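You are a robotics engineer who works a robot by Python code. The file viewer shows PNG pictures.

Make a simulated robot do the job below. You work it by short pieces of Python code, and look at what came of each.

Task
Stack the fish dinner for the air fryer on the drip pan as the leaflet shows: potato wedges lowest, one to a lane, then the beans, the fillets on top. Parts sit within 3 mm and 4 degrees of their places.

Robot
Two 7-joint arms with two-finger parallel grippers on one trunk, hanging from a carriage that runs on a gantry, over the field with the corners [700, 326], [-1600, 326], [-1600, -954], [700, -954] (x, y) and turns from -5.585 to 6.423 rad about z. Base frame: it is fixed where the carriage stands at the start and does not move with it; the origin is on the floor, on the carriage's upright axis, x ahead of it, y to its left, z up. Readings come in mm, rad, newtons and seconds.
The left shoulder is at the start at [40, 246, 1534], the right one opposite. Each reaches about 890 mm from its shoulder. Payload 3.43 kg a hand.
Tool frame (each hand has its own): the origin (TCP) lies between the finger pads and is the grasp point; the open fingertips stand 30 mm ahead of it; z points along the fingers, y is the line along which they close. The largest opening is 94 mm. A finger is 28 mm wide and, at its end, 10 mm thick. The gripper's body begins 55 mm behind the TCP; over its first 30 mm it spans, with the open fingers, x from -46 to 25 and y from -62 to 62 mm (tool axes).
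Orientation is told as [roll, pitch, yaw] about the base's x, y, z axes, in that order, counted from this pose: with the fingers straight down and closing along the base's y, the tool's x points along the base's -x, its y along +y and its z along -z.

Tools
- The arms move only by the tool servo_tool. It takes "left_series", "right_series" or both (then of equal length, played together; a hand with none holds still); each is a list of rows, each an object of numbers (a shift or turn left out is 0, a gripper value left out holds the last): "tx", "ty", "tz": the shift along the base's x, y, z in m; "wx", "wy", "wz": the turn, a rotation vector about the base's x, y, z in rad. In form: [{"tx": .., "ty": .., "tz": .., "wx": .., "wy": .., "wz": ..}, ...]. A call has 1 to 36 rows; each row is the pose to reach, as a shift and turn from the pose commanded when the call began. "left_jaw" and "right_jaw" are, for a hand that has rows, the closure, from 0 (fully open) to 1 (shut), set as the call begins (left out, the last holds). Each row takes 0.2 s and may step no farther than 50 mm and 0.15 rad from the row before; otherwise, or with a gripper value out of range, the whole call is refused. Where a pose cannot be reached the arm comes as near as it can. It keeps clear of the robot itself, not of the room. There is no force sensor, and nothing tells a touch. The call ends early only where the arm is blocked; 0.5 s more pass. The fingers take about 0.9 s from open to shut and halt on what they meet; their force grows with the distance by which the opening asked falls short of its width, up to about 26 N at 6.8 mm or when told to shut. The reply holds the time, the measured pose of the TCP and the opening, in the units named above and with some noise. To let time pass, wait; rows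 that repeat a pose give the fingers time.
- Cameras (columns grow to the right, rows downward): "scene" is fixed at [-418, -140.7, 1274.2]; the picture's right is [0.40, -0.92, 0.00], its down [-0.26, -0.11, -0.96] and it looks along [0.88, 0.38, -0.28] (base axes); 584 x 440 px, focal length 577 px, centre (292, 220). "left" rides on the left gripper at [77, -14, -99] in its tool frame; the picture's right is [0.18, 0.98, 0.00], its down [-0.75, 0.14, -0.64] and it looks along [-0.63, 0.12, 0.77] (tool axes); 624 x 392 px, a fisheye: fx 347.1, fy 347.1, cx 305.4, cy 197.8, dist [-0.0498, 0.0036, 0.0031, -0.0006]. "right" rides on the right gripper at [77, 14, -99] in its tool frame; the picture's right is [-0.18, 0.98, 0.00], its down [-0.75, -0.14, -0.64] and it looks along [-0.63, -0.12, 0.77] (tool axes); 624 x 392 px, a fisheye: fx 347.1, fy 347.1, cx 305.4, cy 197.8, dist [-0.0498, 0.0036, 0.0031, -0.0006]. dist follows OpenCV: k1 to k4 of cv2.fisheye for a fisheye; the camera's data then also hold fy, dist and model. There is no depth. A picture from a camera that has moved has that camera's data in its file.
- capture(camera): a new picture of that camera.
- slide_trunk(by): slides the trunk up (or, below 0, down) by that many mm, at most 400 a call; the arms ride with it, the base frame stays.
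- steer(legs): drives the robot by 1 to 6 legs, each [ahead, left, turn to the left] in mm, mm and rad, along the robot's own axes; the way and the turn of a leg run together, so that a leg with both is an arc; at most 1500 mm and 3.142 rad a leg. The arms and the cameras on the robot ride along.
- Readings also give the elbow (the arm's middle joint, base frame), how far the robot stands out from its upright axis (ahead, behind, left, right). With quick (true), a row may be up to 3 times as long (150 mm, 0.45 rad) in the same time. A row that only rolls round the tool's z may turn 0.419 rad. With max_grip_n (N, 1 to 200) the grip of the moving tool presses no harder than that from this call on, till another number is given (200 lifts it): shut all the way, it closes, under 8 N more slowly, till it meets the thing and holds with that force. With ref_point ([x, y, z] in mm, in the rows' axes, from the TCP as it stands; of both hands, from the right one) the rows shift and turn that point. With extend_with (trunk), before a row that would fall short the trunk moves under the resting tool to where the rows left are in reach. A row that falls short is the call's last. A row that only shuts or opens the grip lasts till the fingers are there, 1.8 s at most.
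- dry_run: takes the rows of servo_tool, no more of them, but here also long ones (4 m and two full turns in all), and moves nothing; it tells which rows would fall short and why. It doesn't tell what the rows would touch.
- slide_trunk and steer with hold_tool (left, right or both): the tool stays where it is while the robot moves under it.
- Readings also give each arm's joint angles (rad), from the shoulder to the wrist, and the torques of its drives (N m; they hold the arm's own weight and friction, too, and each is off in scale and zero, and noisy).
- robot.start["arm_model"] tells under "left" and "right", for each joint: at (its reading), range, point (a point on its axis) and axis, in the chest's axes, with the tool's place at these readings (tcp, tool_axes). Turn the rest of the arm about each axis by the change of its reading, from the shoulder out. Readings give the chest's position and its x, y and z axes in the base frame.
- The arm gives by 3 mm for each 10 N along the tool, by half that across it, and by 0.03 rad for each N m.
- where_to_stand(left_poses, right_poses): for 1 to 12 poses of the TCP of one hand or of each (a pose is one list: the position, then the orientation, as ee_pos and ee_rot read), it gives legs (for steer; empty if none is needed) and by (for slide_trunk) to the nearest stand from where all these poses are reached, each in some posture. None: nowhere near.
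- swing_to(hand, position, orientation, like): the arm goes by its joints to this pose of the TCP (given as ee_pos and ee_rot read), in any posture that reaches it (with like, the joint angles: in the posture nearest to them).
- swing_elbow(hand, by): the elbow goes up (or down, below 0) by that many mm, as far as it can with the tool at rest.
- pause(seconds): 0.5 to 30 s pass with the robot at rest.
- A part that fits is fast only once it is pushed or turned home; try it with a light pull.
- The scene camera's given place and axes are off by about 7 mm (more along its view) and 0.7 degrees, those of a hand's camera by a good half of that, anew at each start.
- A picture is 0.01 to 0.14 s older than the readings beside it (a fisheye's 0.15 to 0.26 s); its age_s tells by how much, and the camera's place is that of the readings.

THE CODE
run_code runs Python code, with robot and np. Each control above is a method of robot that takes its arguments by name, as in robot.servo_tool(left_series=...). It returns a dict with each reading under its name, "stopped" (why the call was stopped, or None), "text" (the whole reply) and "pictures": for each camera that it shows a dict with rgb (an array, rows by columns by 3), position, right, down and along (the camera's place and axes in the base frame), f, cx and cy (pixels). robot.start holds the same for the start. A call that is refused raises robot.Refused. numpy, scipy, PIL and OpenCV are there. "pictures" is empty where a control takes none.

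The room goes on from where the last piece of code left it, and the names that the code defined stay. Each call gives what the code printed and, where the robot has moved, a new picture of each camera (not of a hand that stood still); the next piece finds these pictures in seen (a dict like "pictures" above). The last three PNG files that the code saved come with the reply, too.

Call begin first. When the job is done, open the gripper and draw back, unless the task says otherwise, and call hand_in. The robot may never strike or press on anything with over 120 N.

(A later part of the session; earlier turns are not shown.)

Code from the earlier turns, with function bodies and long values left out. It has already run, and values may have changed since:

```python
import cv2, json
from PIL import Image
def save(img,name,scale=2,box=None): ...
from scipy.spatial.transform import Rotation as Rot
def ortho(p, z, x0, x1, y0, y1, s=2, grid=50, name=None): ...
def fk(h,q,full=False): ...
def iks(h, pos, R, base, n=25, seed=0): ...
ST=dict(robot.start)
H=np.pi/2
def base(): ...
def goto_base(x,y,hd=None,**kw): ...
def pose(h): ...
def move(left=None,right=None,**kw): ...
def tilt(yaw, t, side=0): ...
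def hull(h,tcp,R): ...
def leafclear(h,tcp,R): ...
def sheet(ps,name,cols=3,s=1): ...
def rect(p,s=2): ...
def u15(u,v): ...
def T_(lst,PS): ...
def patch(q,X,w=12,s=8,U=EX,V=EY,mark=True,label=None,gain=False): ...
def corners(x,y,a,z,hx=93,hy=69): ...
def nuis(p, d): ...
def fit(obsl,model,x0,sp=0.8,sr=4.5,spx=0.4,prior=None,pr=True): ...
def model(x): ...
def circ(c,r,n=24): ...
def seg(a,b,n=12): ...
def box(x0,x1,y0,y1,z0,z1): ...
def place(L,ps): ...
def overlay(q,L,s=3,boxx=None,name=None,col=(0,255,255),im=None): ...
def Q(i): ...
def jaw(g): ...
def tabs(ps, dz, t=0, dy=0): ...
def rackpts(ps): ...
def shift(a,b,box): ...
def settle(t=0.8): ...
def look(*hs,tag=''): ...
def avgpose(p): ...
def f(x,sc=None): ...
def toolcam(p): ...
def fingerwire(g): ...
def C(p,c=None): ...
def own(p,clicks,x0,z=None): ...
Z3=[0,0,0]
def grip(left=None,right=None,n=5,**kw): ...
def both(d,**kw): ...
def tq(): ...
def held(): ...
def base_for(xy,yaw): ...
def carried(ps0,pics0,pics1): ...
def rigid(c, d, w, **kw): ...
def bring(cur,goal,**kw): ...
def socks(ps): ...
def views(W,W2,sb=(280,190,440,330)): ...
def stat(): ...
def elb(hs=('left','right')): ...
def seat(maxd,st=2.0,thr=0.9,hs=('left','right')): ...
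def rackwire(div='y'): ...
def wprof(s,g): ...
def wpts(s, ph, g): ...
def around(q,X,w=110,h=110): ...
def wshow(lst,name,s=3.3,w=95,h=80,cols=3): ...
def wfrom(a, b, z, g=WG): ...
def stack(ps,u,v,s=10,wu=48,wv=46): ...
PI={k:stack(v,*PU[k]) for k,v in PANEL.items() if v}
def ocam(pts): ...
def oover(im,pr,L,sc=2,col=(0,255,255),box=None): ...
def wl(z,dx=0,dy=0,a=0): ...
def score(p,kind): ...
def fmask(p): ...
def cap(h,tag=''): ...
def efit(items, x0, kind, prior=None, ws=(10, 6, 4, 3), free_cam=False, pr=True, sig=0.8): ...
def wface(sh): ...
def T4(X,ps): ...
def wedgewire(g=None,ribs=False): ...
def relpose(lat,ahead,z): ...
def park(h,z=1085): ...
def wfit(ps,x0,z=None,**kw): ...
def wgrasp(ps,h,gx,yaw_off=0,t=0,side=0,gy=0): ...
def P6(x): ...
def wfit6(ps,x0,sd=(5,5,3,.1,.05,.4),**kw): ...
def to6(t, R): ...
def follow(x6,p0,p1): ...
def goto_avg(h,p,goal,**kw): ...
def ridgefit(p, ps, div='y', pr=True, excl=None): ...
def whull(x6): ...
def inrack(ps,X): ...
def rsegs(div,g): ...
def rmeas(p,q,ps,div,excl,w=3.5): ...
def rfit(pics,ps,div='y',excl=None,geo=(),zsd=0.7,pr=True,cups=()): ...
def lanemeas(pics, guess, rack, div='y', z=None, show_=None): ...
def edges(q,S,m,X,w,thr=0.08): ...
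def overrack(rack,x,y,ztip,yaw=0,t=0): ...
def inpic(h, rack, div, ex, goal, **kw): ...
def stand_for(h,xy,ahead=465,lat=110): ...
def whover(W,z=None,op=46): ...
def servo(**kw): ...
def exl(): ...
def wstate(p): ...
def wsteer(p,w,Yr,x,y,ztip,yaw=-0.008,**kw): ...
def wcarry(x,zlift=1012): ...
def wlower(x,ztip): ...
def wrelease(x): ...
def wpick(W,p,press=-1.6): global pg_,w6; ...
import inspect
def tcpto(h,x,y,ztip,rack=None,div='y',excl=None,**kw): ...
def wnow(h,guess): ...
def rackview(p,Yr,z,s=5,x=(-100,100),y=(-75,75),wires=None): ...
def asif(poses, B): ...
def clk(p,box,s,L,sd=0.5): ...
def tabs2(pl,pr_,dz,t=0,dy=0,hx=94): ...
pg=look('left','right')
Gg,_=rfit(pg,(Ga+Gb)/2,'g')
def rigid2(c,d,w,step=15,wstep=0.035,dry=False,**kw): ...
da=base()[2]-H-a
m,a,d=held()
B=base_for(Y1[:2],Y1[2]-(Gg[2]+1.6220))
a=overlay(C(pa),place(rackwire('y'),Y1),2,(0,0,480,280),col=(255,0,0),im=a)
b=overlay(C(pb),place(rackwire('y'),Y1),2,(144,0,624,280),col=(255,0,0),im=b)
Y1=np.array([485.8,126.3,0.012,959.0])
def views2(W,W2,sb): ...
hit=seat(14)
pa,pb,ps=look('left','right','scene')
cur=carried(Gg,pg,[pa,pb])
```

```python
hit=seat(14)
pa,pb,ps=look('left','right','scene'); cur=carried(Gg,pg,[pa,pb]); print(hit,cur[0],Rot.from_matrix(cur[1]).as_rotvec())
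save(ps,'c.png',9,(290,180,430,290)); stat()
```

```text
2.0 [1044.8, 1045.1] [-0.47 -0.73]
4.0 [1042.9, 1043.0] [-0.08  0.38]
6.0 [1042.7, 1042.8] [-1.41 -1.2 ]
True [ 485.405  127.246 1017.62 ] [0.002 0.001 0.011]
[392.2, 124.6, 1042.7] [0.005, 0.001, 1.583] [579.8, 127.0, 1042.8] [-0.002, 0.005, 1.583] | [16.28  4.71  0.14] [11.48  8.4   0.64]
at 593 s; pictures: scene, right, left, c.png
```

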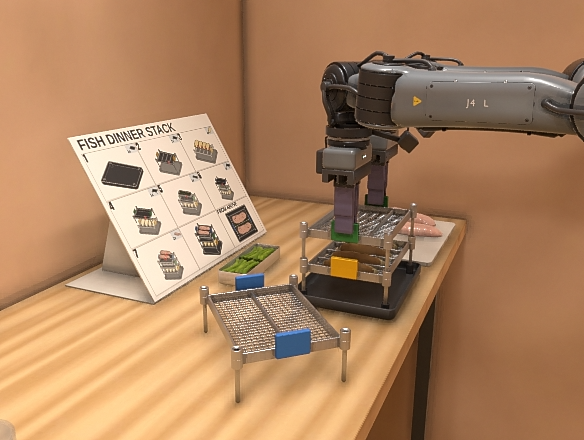

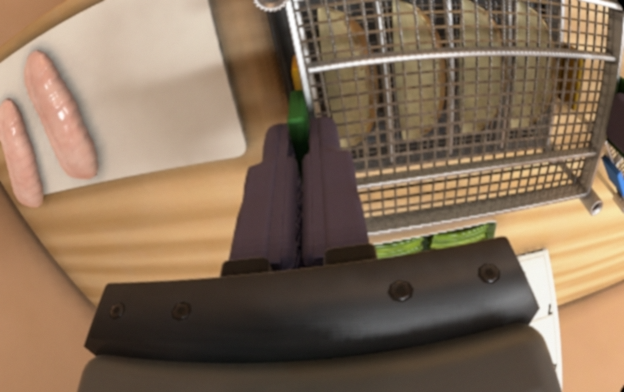

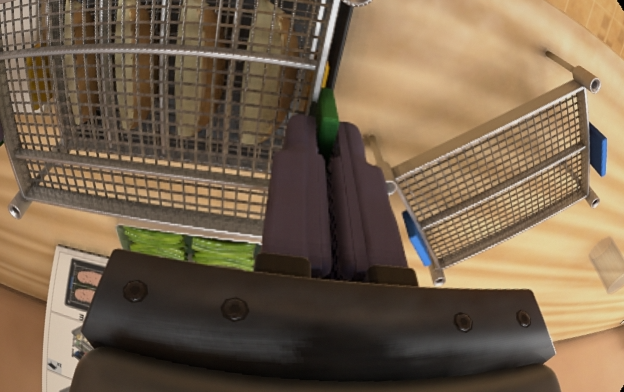

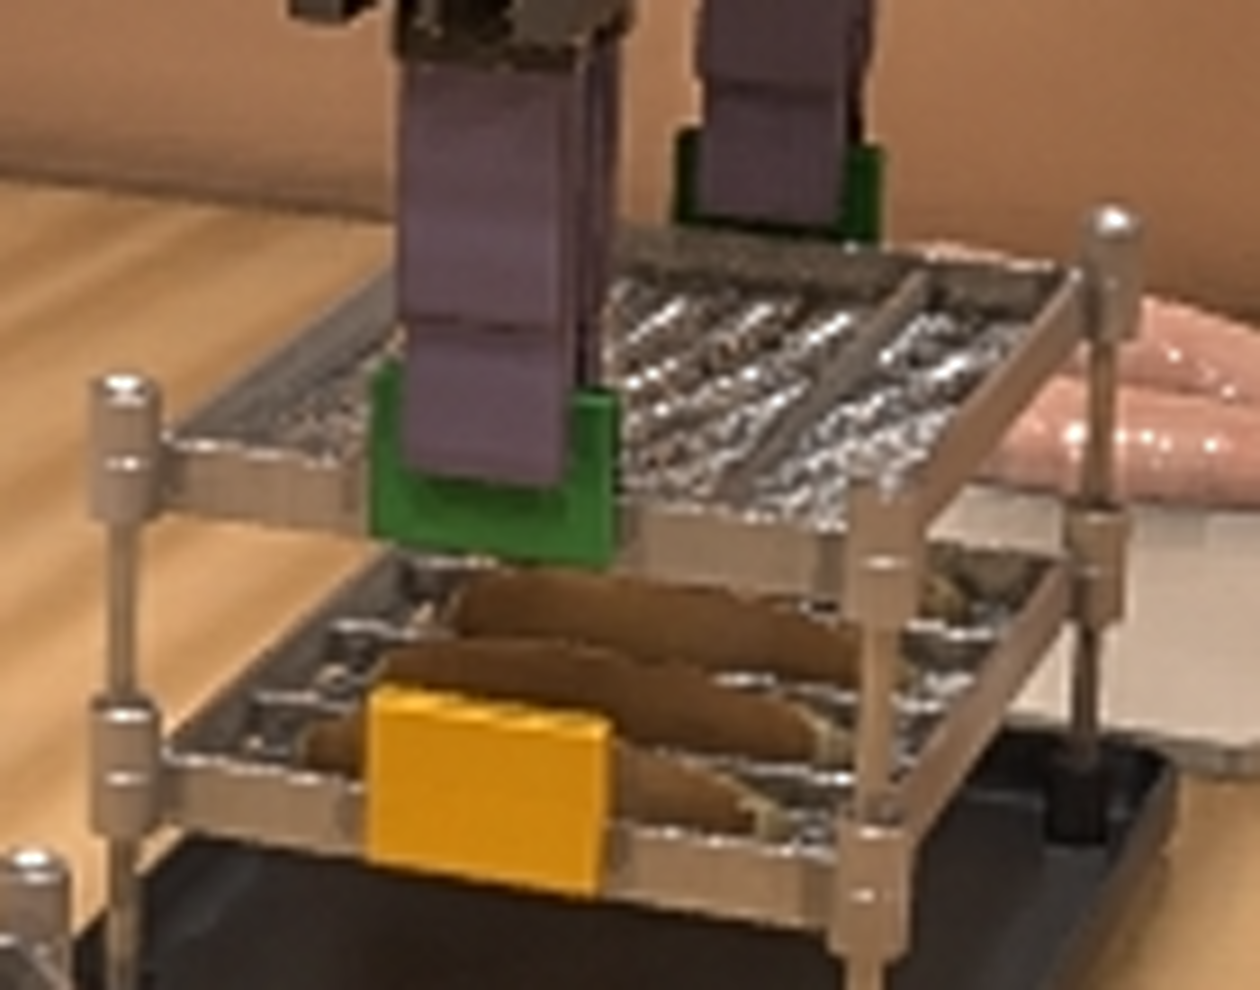

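```python
e0=elb(); both([0,0,-2]); stat(); print(elb()-e0)
both([0,0,3.2]); stat()
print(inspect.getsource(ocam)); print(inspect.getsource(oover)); print({k:v.shape for k,v in PI.items()})
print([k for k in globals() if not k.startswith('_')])
Image.fromarray(np.clip(PI['p4'],0,255).astype(np.uint8)).save('a.png'); Image.fromarray(np.clip(PI['p8'],0,255).astype(np.uint8)).save('b.png')
```

```text
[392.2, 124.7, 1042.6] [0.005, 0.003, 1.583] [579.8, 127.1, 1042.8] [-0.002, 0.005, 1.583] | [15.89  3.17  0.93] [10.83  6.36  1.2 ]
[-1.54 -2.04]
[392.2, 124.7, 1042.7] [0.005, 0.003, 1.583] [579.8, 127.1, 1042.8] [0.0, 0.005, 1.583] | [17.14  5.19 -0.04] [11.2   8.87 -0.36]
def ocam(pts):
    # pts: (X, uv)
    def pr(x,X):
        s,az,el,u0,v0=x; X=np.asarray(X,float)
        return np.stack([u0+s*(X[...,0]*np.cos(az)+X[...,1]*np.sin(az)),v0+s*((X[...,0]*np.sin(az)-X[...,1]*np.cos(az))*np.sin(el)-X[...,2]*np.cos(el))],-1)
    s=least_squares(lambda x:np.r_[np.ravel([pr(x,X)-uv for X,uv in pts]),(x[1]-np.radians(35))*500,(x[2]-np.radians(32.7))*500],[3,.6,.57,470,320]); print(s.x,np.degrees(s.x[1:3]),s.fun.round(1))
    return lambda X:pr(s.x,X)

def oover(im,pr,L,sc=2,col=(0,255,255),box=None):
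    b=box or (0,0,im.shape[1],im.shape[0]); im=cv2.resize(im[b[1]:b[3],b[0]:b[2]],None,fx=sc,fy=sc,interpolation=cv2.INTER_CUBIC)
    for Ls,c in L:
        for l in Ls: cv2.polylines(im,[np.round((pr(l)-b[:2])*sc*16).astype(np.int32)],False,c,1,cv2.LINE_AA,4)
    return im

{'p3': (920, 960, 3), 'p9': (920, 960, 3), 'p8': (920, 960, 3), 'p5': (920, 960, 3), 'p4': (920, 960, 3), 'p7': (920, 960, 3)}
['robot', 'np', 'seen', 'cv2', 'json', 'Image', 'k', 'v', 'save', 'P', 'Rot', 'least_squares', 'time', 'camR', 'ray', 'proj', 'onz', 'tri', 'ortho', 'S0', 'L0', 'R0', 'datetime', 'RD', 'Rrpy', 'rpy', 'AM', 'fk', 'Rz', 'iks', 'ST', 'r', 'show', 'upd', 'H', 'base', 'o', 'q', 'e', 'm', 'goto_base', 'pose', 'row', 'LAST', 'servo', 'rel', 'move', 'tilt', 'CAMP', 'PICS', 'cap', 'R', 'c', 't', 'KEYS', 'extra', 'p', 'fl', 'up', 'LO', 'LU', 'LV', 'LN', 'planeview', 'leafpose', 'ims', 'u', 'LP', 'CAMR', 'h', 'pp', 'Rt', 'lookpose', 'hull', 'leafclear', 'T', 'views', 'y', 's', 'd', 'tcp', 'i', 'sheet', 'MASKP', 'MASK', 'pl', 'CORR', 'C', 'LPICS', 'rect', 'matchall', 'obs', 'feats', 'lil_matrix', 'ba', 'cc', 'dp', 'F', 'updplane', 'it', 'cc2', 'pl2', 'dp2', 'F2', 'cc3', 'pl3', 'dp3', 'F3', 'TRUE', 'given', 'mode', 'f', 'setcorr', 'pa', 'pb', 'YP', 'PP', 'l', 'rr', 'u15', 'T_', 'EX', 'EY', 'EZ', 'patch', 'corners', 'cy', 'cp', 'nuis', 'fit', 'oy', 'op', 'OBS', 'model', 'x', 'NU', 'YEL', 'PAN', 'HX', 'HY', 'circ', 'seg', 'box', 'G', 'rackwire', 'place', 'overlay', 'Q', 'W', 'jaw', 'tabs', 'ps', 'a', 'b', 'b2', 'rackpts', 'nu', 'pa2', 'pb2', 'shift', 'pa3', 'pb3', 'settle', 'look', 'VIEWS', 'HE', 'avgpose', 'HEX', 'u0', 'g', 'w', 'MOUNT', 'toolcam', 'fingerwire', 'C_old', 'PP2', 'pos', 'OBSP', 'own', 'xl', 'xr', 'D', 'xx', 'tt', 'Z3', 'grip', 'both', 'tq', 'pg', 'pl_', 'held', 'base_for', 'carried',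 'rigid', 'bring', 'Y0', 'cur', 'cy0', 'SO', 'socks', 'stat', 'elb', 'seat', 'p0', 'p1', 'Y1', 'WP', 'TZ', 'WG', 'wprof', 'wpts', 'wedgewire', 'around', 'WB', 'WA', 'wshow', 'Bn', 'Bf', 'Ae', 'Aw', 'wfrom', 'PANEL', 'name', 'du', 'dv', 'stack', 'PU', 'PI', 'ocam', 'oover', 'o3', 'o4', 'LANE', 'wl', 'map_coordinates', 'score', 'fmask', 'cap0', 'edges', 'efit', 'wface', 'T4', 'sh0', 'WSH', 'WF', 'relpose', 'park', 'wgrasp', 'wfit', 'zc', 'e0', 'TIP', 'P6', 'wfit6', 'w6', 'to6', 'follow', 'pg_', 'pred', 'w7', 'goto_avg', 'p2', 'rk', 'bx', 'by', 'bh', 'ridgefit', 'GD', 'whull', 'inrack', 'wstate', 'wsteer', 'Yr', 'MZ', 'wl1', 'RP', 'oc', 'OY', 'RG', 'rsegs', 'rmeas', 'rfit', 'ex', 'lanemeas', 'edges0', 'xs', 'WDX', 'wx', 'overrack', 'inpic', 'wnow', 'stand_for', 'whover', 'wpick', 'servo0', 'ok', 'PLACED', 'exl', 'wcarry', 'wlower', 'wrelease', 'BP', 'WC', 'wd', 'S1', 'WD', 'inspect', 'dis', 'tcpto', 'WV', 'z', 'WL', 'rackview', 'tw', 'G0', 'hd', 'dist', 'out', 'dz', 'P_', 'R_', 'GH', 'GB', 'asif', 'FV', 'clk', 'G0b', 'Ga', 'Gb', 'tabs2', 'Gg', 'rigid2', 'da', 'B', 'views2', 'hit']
at 594 s; pictures: scene, a.png, b.png
```

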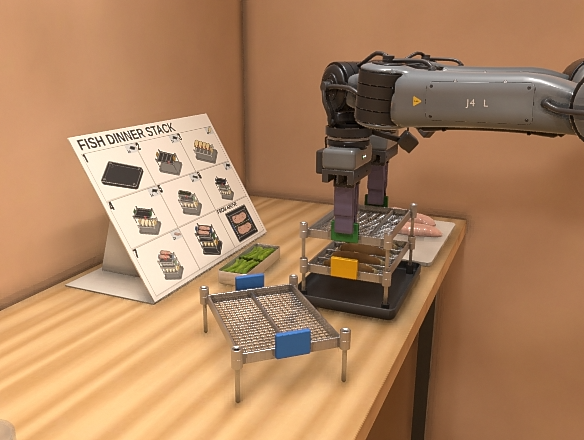

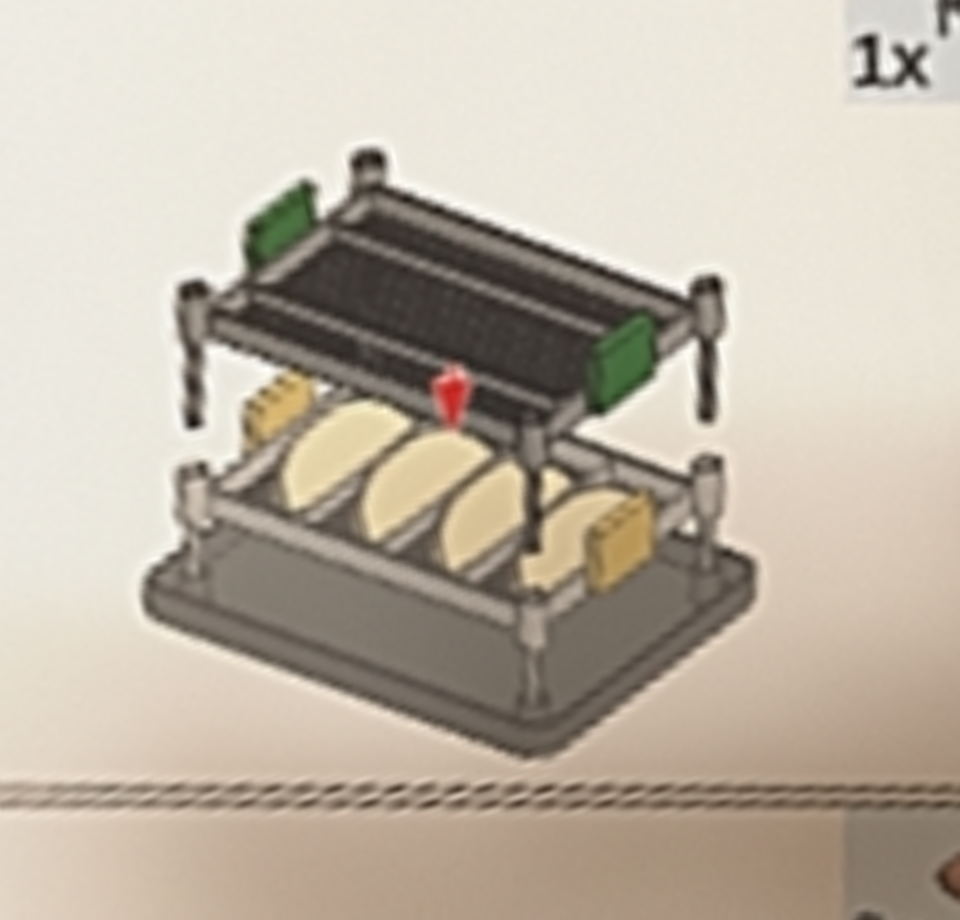

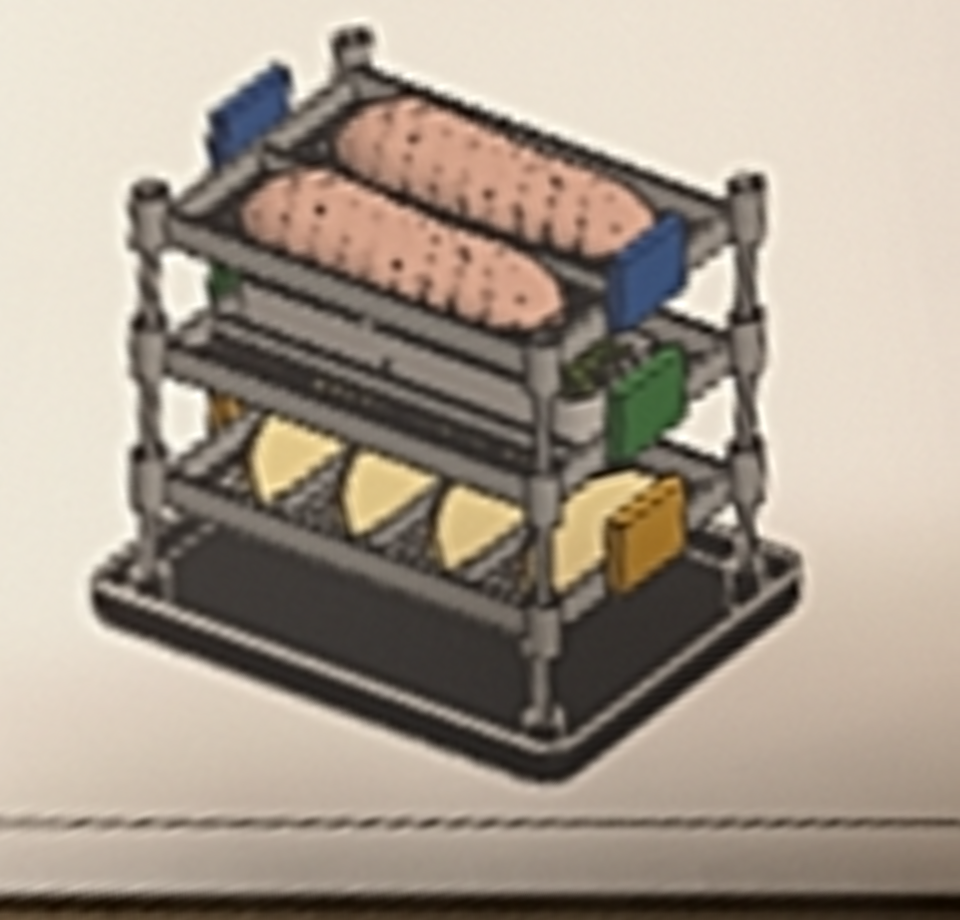

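```python
both([0,0,0.8])
grip(jaw(36),jaw(36),n=6); both([0,0,28],step=8)
pa,pb,ps=look('left','right','scene')
G1,_=rfit([pa,pb],[Y1[0],Y1[1],Y1[2],1019],'g',zsd=3)
rfit([pa],G1,'g',zsd=3); rfit([pb],G1,'g',zsd=3)
a=overlay(C(pa),place(rackwire('g'),G1),2,(0,0,480,280)); b=overlay(C(pb),place(rackwire('g'),G1),2,(144,0,624,280)); Image.fromarray(np.hstack([a,b])).save('a.png')
save(ps,'c.png',9,(290,190,430,320)); Image.fromarray(np.clip(PI['p5'],0,255).astype(np.uint8)).save('b.png')
```

```text
rack [ 486.543  126.97     0.012 1018.146] [17, 19] rms 0.47
rack [ 486.307  127.333    0.013 1017.648] [17] rms 0.51
rack [ 486.765  126.672    0.012 1018.523] [19] rms 0.38
at 598 s; pictures: scene, right, left, a.png, c.png, b.png
```

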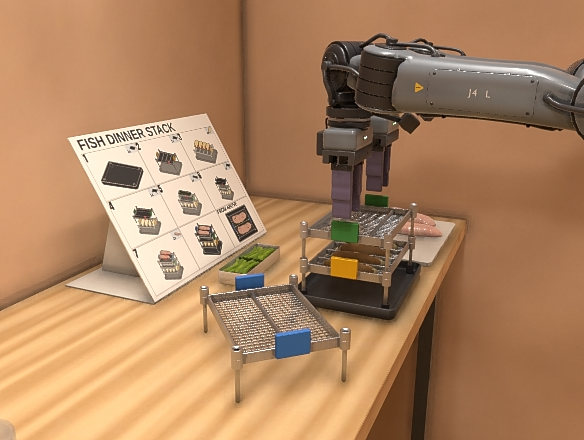

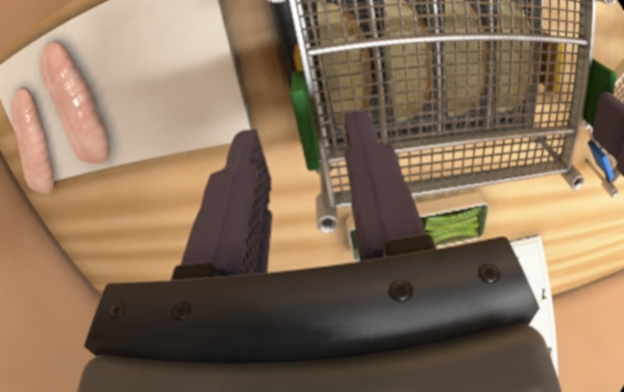

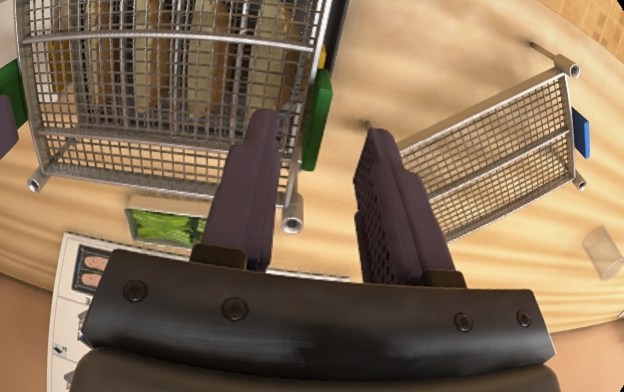

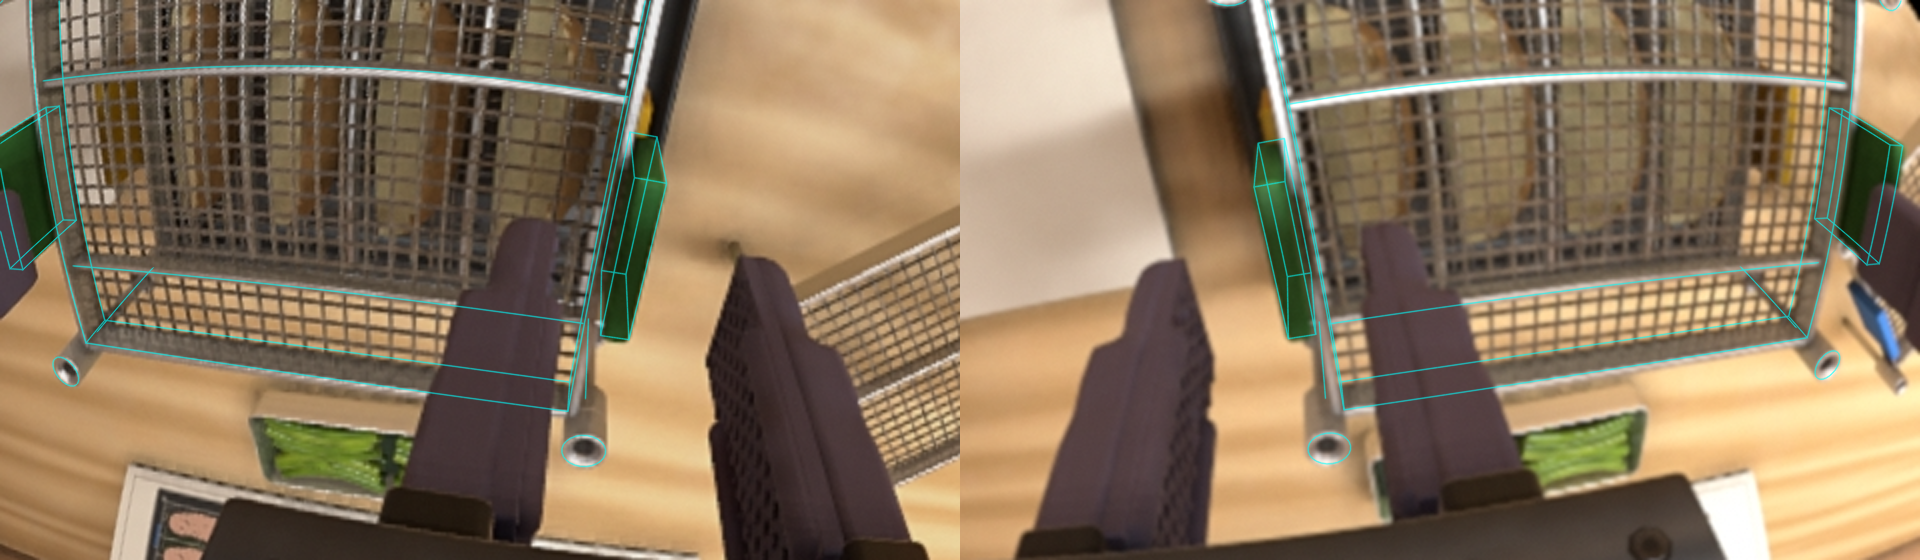

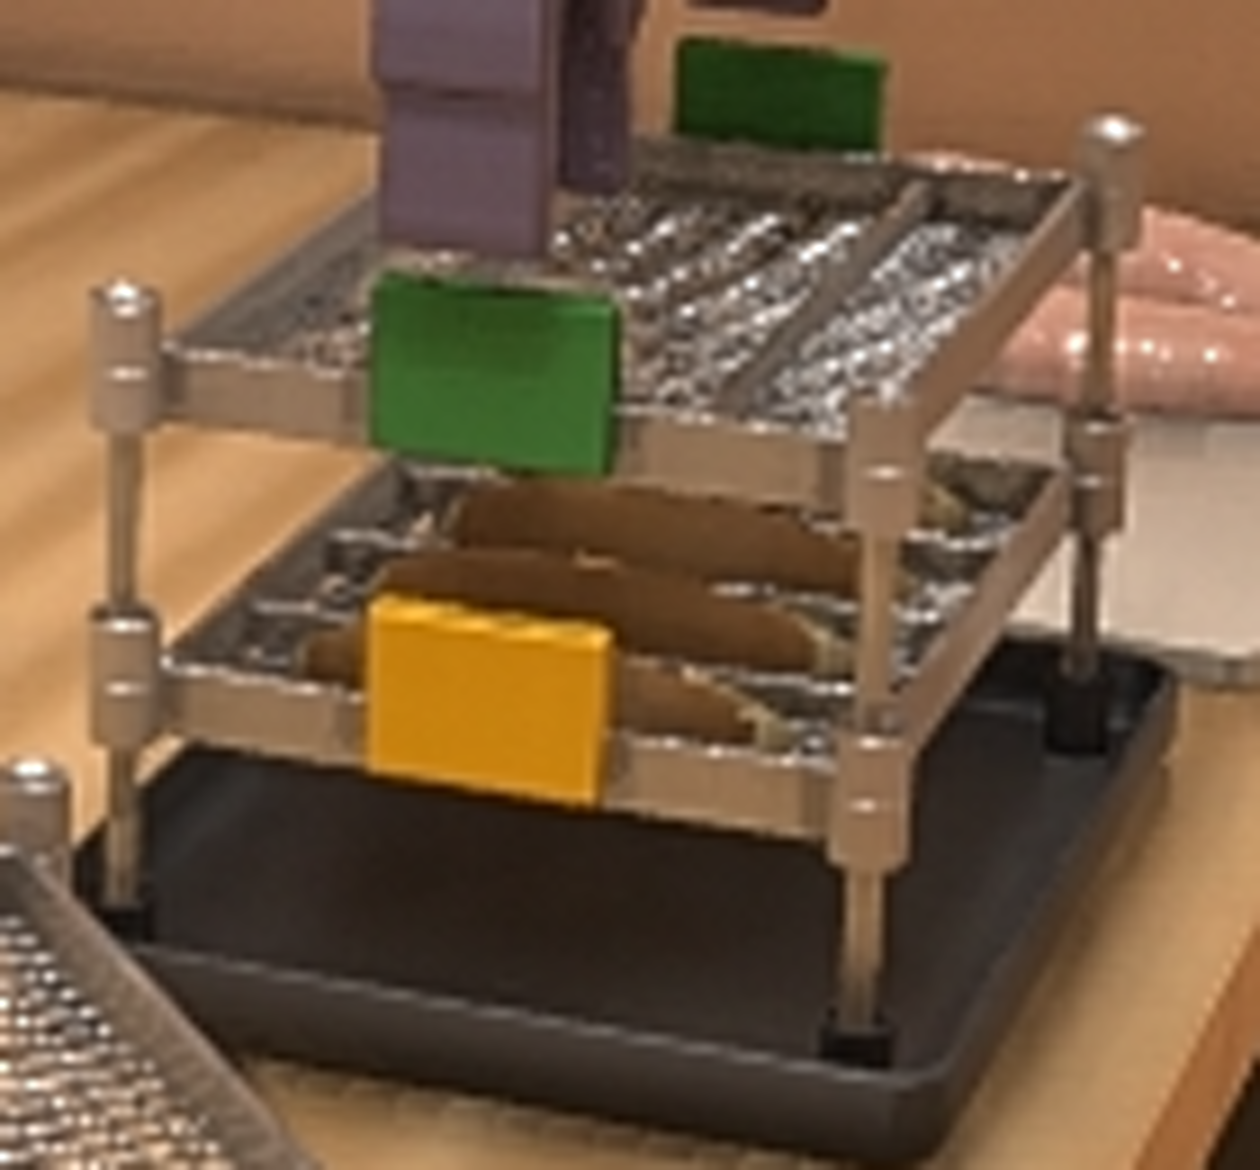

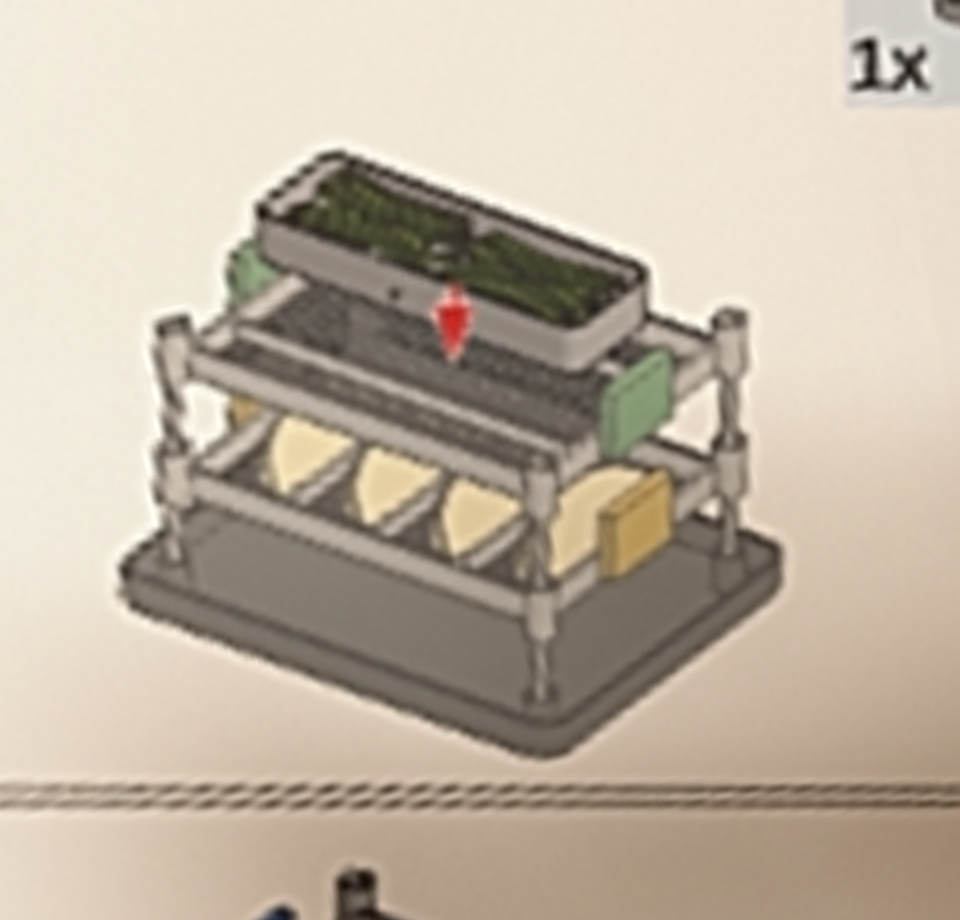

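```python
both([0,0,35])
move(left=park('left',1110),right=(relpose(-130,500,1100),[0,0,H]),left_jaw=0,right_jaw=0)
print(move(right=(relpose(-130,500,1100),[0,0,np.pi]),dry=True)['text'][:300])
move(right=(relpose(-130,500,1100),[0,0,np.pi]))
goto_base(360,-155,H)
print(base(),pose('right')[0],pose('left')[0],ST['right_joint angles'])
print(leafclear('right',*pose('right')),leafclear('left',*pose('left')), leafclear('right',np.array([490,347,921.]),tilt(np.pi,0)))
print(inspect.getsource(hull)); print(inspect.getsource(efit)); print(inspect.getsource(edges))
```

```text
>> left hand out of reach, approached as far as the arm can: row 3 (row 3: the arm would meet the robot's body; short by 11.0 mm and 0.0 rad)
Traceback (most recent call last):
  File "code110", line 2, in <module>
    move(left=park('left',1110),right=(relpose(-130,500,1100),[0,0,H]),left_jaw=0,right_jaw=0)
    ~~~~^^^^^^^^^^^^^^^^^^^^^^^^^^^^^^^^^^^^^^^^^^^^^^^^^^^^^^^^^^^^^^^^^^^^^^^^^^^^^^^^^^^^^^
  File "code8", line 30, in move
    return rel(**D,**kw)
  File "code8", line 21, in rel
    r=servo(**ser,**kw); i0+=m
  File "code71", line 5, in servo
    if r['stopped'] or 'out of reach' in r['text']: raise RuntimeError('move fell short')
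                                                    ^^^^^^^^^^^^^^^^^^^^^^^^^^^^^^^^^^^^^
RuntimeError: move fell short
at 600 s; pictures: scene, right, left
```

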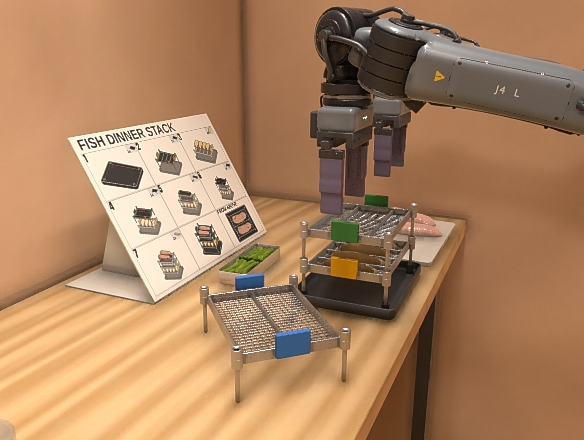

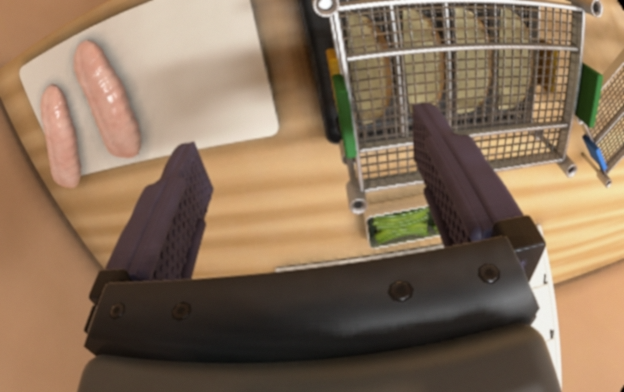

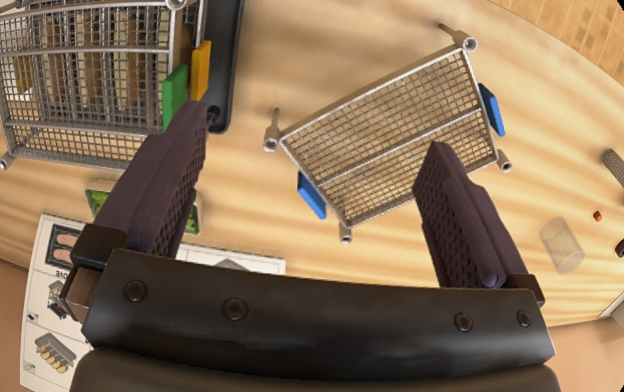

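```python
print(base())
for h in('left','right'):
    print(h,ST[h+'_joint angles'],ST[h+'_elbow'],ST[h+'_ee_pos'])
    P_,R_=pose(h); s=iks(h,P_,R_,base(),n=40); s.sort(key=lambda a:a[1][0])
    for q,e,m in s[::3]: print('   ',q.round(2),e.round(),round(m,2))
print(fk('right',np.array(ST['right_joint angles']),True)[2].round())
```

```text
(np.float64(493.7), np.float64(-395.4), np.float64(1.5985003213422833), np.float64(1533.7))
left [0.26, -0.148, 0.04, 1.62, -0.471, -1.913, 0.436] [291.6, -248.5, 1219.0] [305.9, 102.2, 1109.5]
    [ 1.26  0.54 -1.58  1.46 -1.37 -0.25  2.46] [  92.  -74. 1438.] 0.1
    [ 1.15  0.53 -1.41  1.43 -1.46 -0.35  2.41] [  94.  -83. 1414.] 0.01
    [ 0.36  0.13 -0.49  1.58  0.82 -1.95 -0.36] [ 212. -219. 1227.] 0.05
    [ 0.29  0.06 -0.32  1.62  0.43 -1.91 -0.13] [ 234. -238. 1217.] 0.1
    [ 0.28  0.04 -0.29  1.63  0.34 -1.9  -0.07] [ 240. -241. 1216.] 0.1
    [ 0.25 -0.07 -0.1   1.64 -0.12 -1.9   0.22] [ 269. -248. 1214.] 0.11
right [0.284, -0.178, -0.049, 1.539, -0.534, -1.88, 0.635] [676.3, -224.0, 1221.1] [601.1, 112.6, 1100.5]
    [ 0.28 -0.15 -0.1   1.56 -0.39 -1.87  0.54] [ 681. -229. 1220.] 0.14
    [ 0.29 -0.05 -0.3   1.57  0.14 -1.86  0.19] [ 709. -225. 1218.] 0.15
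    [ 0.33  0.   -0.43  1.55  0.48 -1.88 -0.03] [ 724. -214. 1222.] 0.13
    [ 0.46  0.09 -0.69  1.44  1.11 -1.97 -0.45] [ 746. -176. 1241.] 0.04
    [ 1.15  0.4  -1.43  1.34 -1.45 -0.37  2.49] [ 833.  -48. 1406.] 0.01
    [ 1.18  0.4  -1.48  1.35 -1.43 -0.33  2.51] [ 833.  -45. 1413.] 0.04
[[  40. -173.    0.]
 [  40. -246.    0.]
 [  68. -228.  -96.]
 [ 163. -185. -311.]
 [ 444. -164. -268.]
 [ 505. -121. -244.]
 [ 505. -121. -299.]]
at 600 s; pictures: none, as the robot has not moved
```

```python
def park(h,z=1120): return (relpose(215 if h=='left' else -215,540,z),tilt(base()[2],0.25))
move(left=park('left'),right=(relpose(-130,555,1100),[0,0,H]),left_jaw=0,right_jaw=0)
print(move(right=(relpose(-130,555,1100),[0,0,np.pi]),dry=True)['text'][:300])
move(right=(relpose(-130,555,1100),[0,0,np.pi]))
print(ST['left_joint angles'],ST['right_joint angles'])
goto_base(360,-205,H)
print(base(),pose('right')[0],pose('left')[0],ST['right_joint angles'])
print(leafclear('right',*pose('right')),leafclear('left',*pose('left')), leafclear('right',np.array([490,347,921.]),tilt(np.pi,0)))
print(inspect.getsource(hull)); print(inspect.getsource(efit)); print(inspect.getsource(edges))
```

```text
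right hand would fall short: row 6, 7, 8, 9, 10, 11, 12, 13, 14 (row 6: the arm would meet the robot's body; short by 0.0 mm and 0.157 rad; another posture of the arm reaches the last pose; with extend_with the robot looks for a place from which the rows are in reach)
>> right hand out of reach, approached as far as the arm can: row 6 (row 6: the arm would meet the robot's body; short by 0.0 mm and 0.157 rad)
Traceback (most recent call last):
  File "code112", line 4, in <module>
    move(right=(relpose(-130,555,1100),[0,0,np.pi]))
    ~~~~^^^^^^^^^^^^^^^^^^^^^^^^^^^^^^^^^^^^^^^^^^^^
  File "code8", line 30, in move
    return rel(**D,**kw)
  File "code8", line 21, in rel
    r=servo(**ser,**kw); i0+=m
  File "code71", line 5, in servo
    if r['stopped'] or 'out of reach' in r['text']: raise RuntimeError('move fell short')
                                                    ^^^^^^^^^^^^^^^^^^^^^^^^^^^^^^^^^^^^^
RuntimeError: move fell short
at 603 s; pictures: scene, right, left
```

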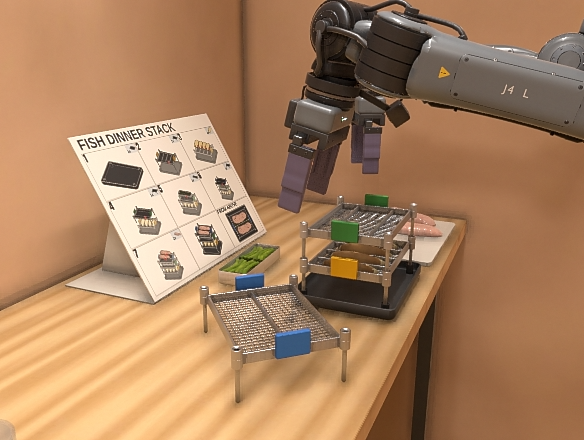

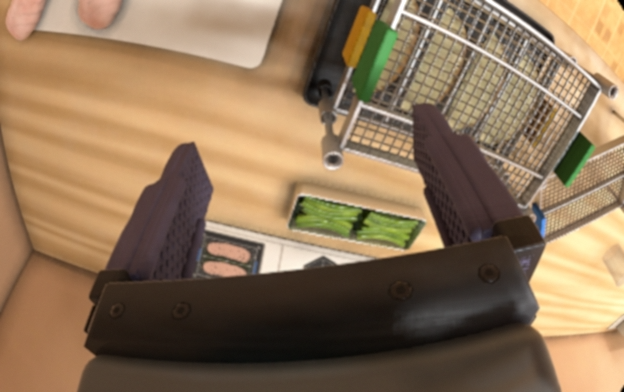

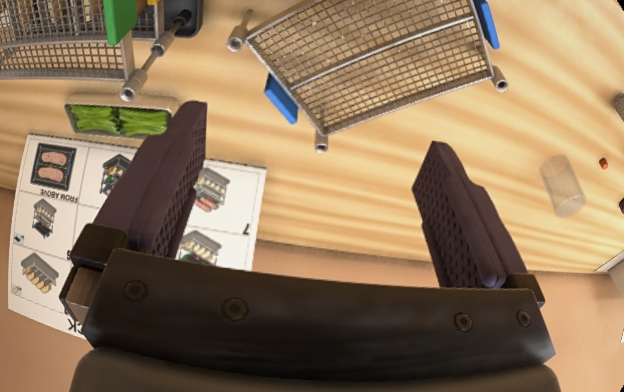

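```python
def smove(**kw):
    k={a:b for a,b in kw.items() if a in('left','right')}
    t=move(**k,dry=True)['text']
    if 'every row is in reach' not in t: raise RuntimeError('not moved: '+t[:400])
    return move(**kw)
print(ST['right_joint angles'])
smove(right=(relpose(-130,555,1100),[0,0,H]))
smove(right=(relpose(-130,555,1100),[0,0,0.04]))
print(ST['left_joint angles'],ST['right_joint angles'])
goto_base(360,-205,H)
print(base(),pose('right')[0],pose('left')[0],ST['right_joint angles'])
print(leafclear('right',*pose('right')),leafclear('left',*pose('left')), leafclear('right',np.array([490,347,921.]),tilt(0.04,0)))
```

```text
[0.503, -0.194, 0.122, 1.234, -1.002, -1.843, 0.487]
[0.237, -0.058, 0.066, 1.679, -0.492, -1.679, 0.428] [0.415, -0.098, -0.188, 1.374, -0.033, -1.792, 1.803]
(np.float64(359.2), np.float64(-207.2), np.float64(1.5701963268668966), np.float64(1535.0)) [ 490.5  349.  1099.5] [ 145.4  333.1 1118.9] [0.414, -0.096, -0.188, 1.375, -0.033, -1.792, 1.803]
(np.float64(96.43407576608494), np.float64(1069.202618745551)) (np.float64(153.5140712137282), np.float64(1086.0075309325948)) (np.float64(8.518726910527361), np.float64(891.0))
at 609 s; pictures: scene, right, left
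```

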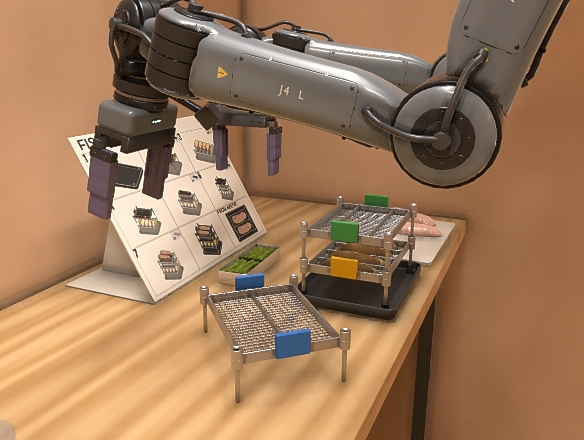

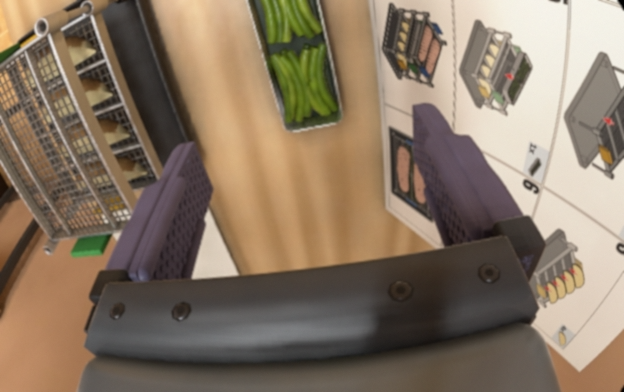

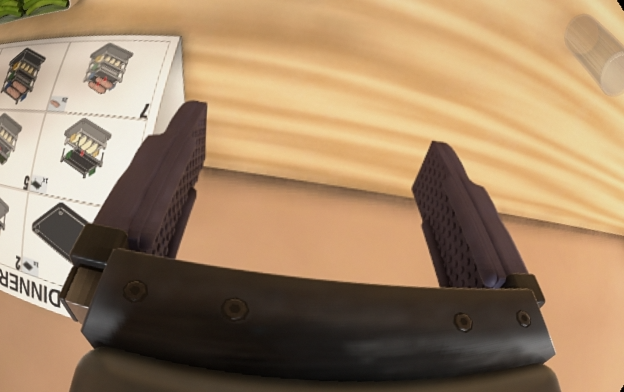

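```python
TV=[]
for pos,R_ in [([450,345,1000],tilt(0.04,-0.15)),([470,300,1000],tilt(0.04,-0.1,0.2)),([490,345,975],tilt(0.04,0))]:
    print(leafclear('right',np.array(pos,float),R_)); smove(right=(pos,R_),step=25); TV.append(look('right'))
sheet([cv2.resize(p['rgb'][0:270,160:460],None,fx=2.1,fy=2.1,interpolation=cv2.INTER_CUBIC) for p in TV],'a.png',3)
sheet([ortho(C(p),905,395,590,295,400,4.8,grid=20) for p in TV],'b.png',2)
```

```text
(np.float64(49.08544712944801), np.float64(968.2447338072883))
(np.float64(89.82934283824423), np.float64(958.0509307985254))
(np.float64(37.27850909596038), np.float64(945.0))
at 615 s; pictures: scene, right, a.png, b.png
```

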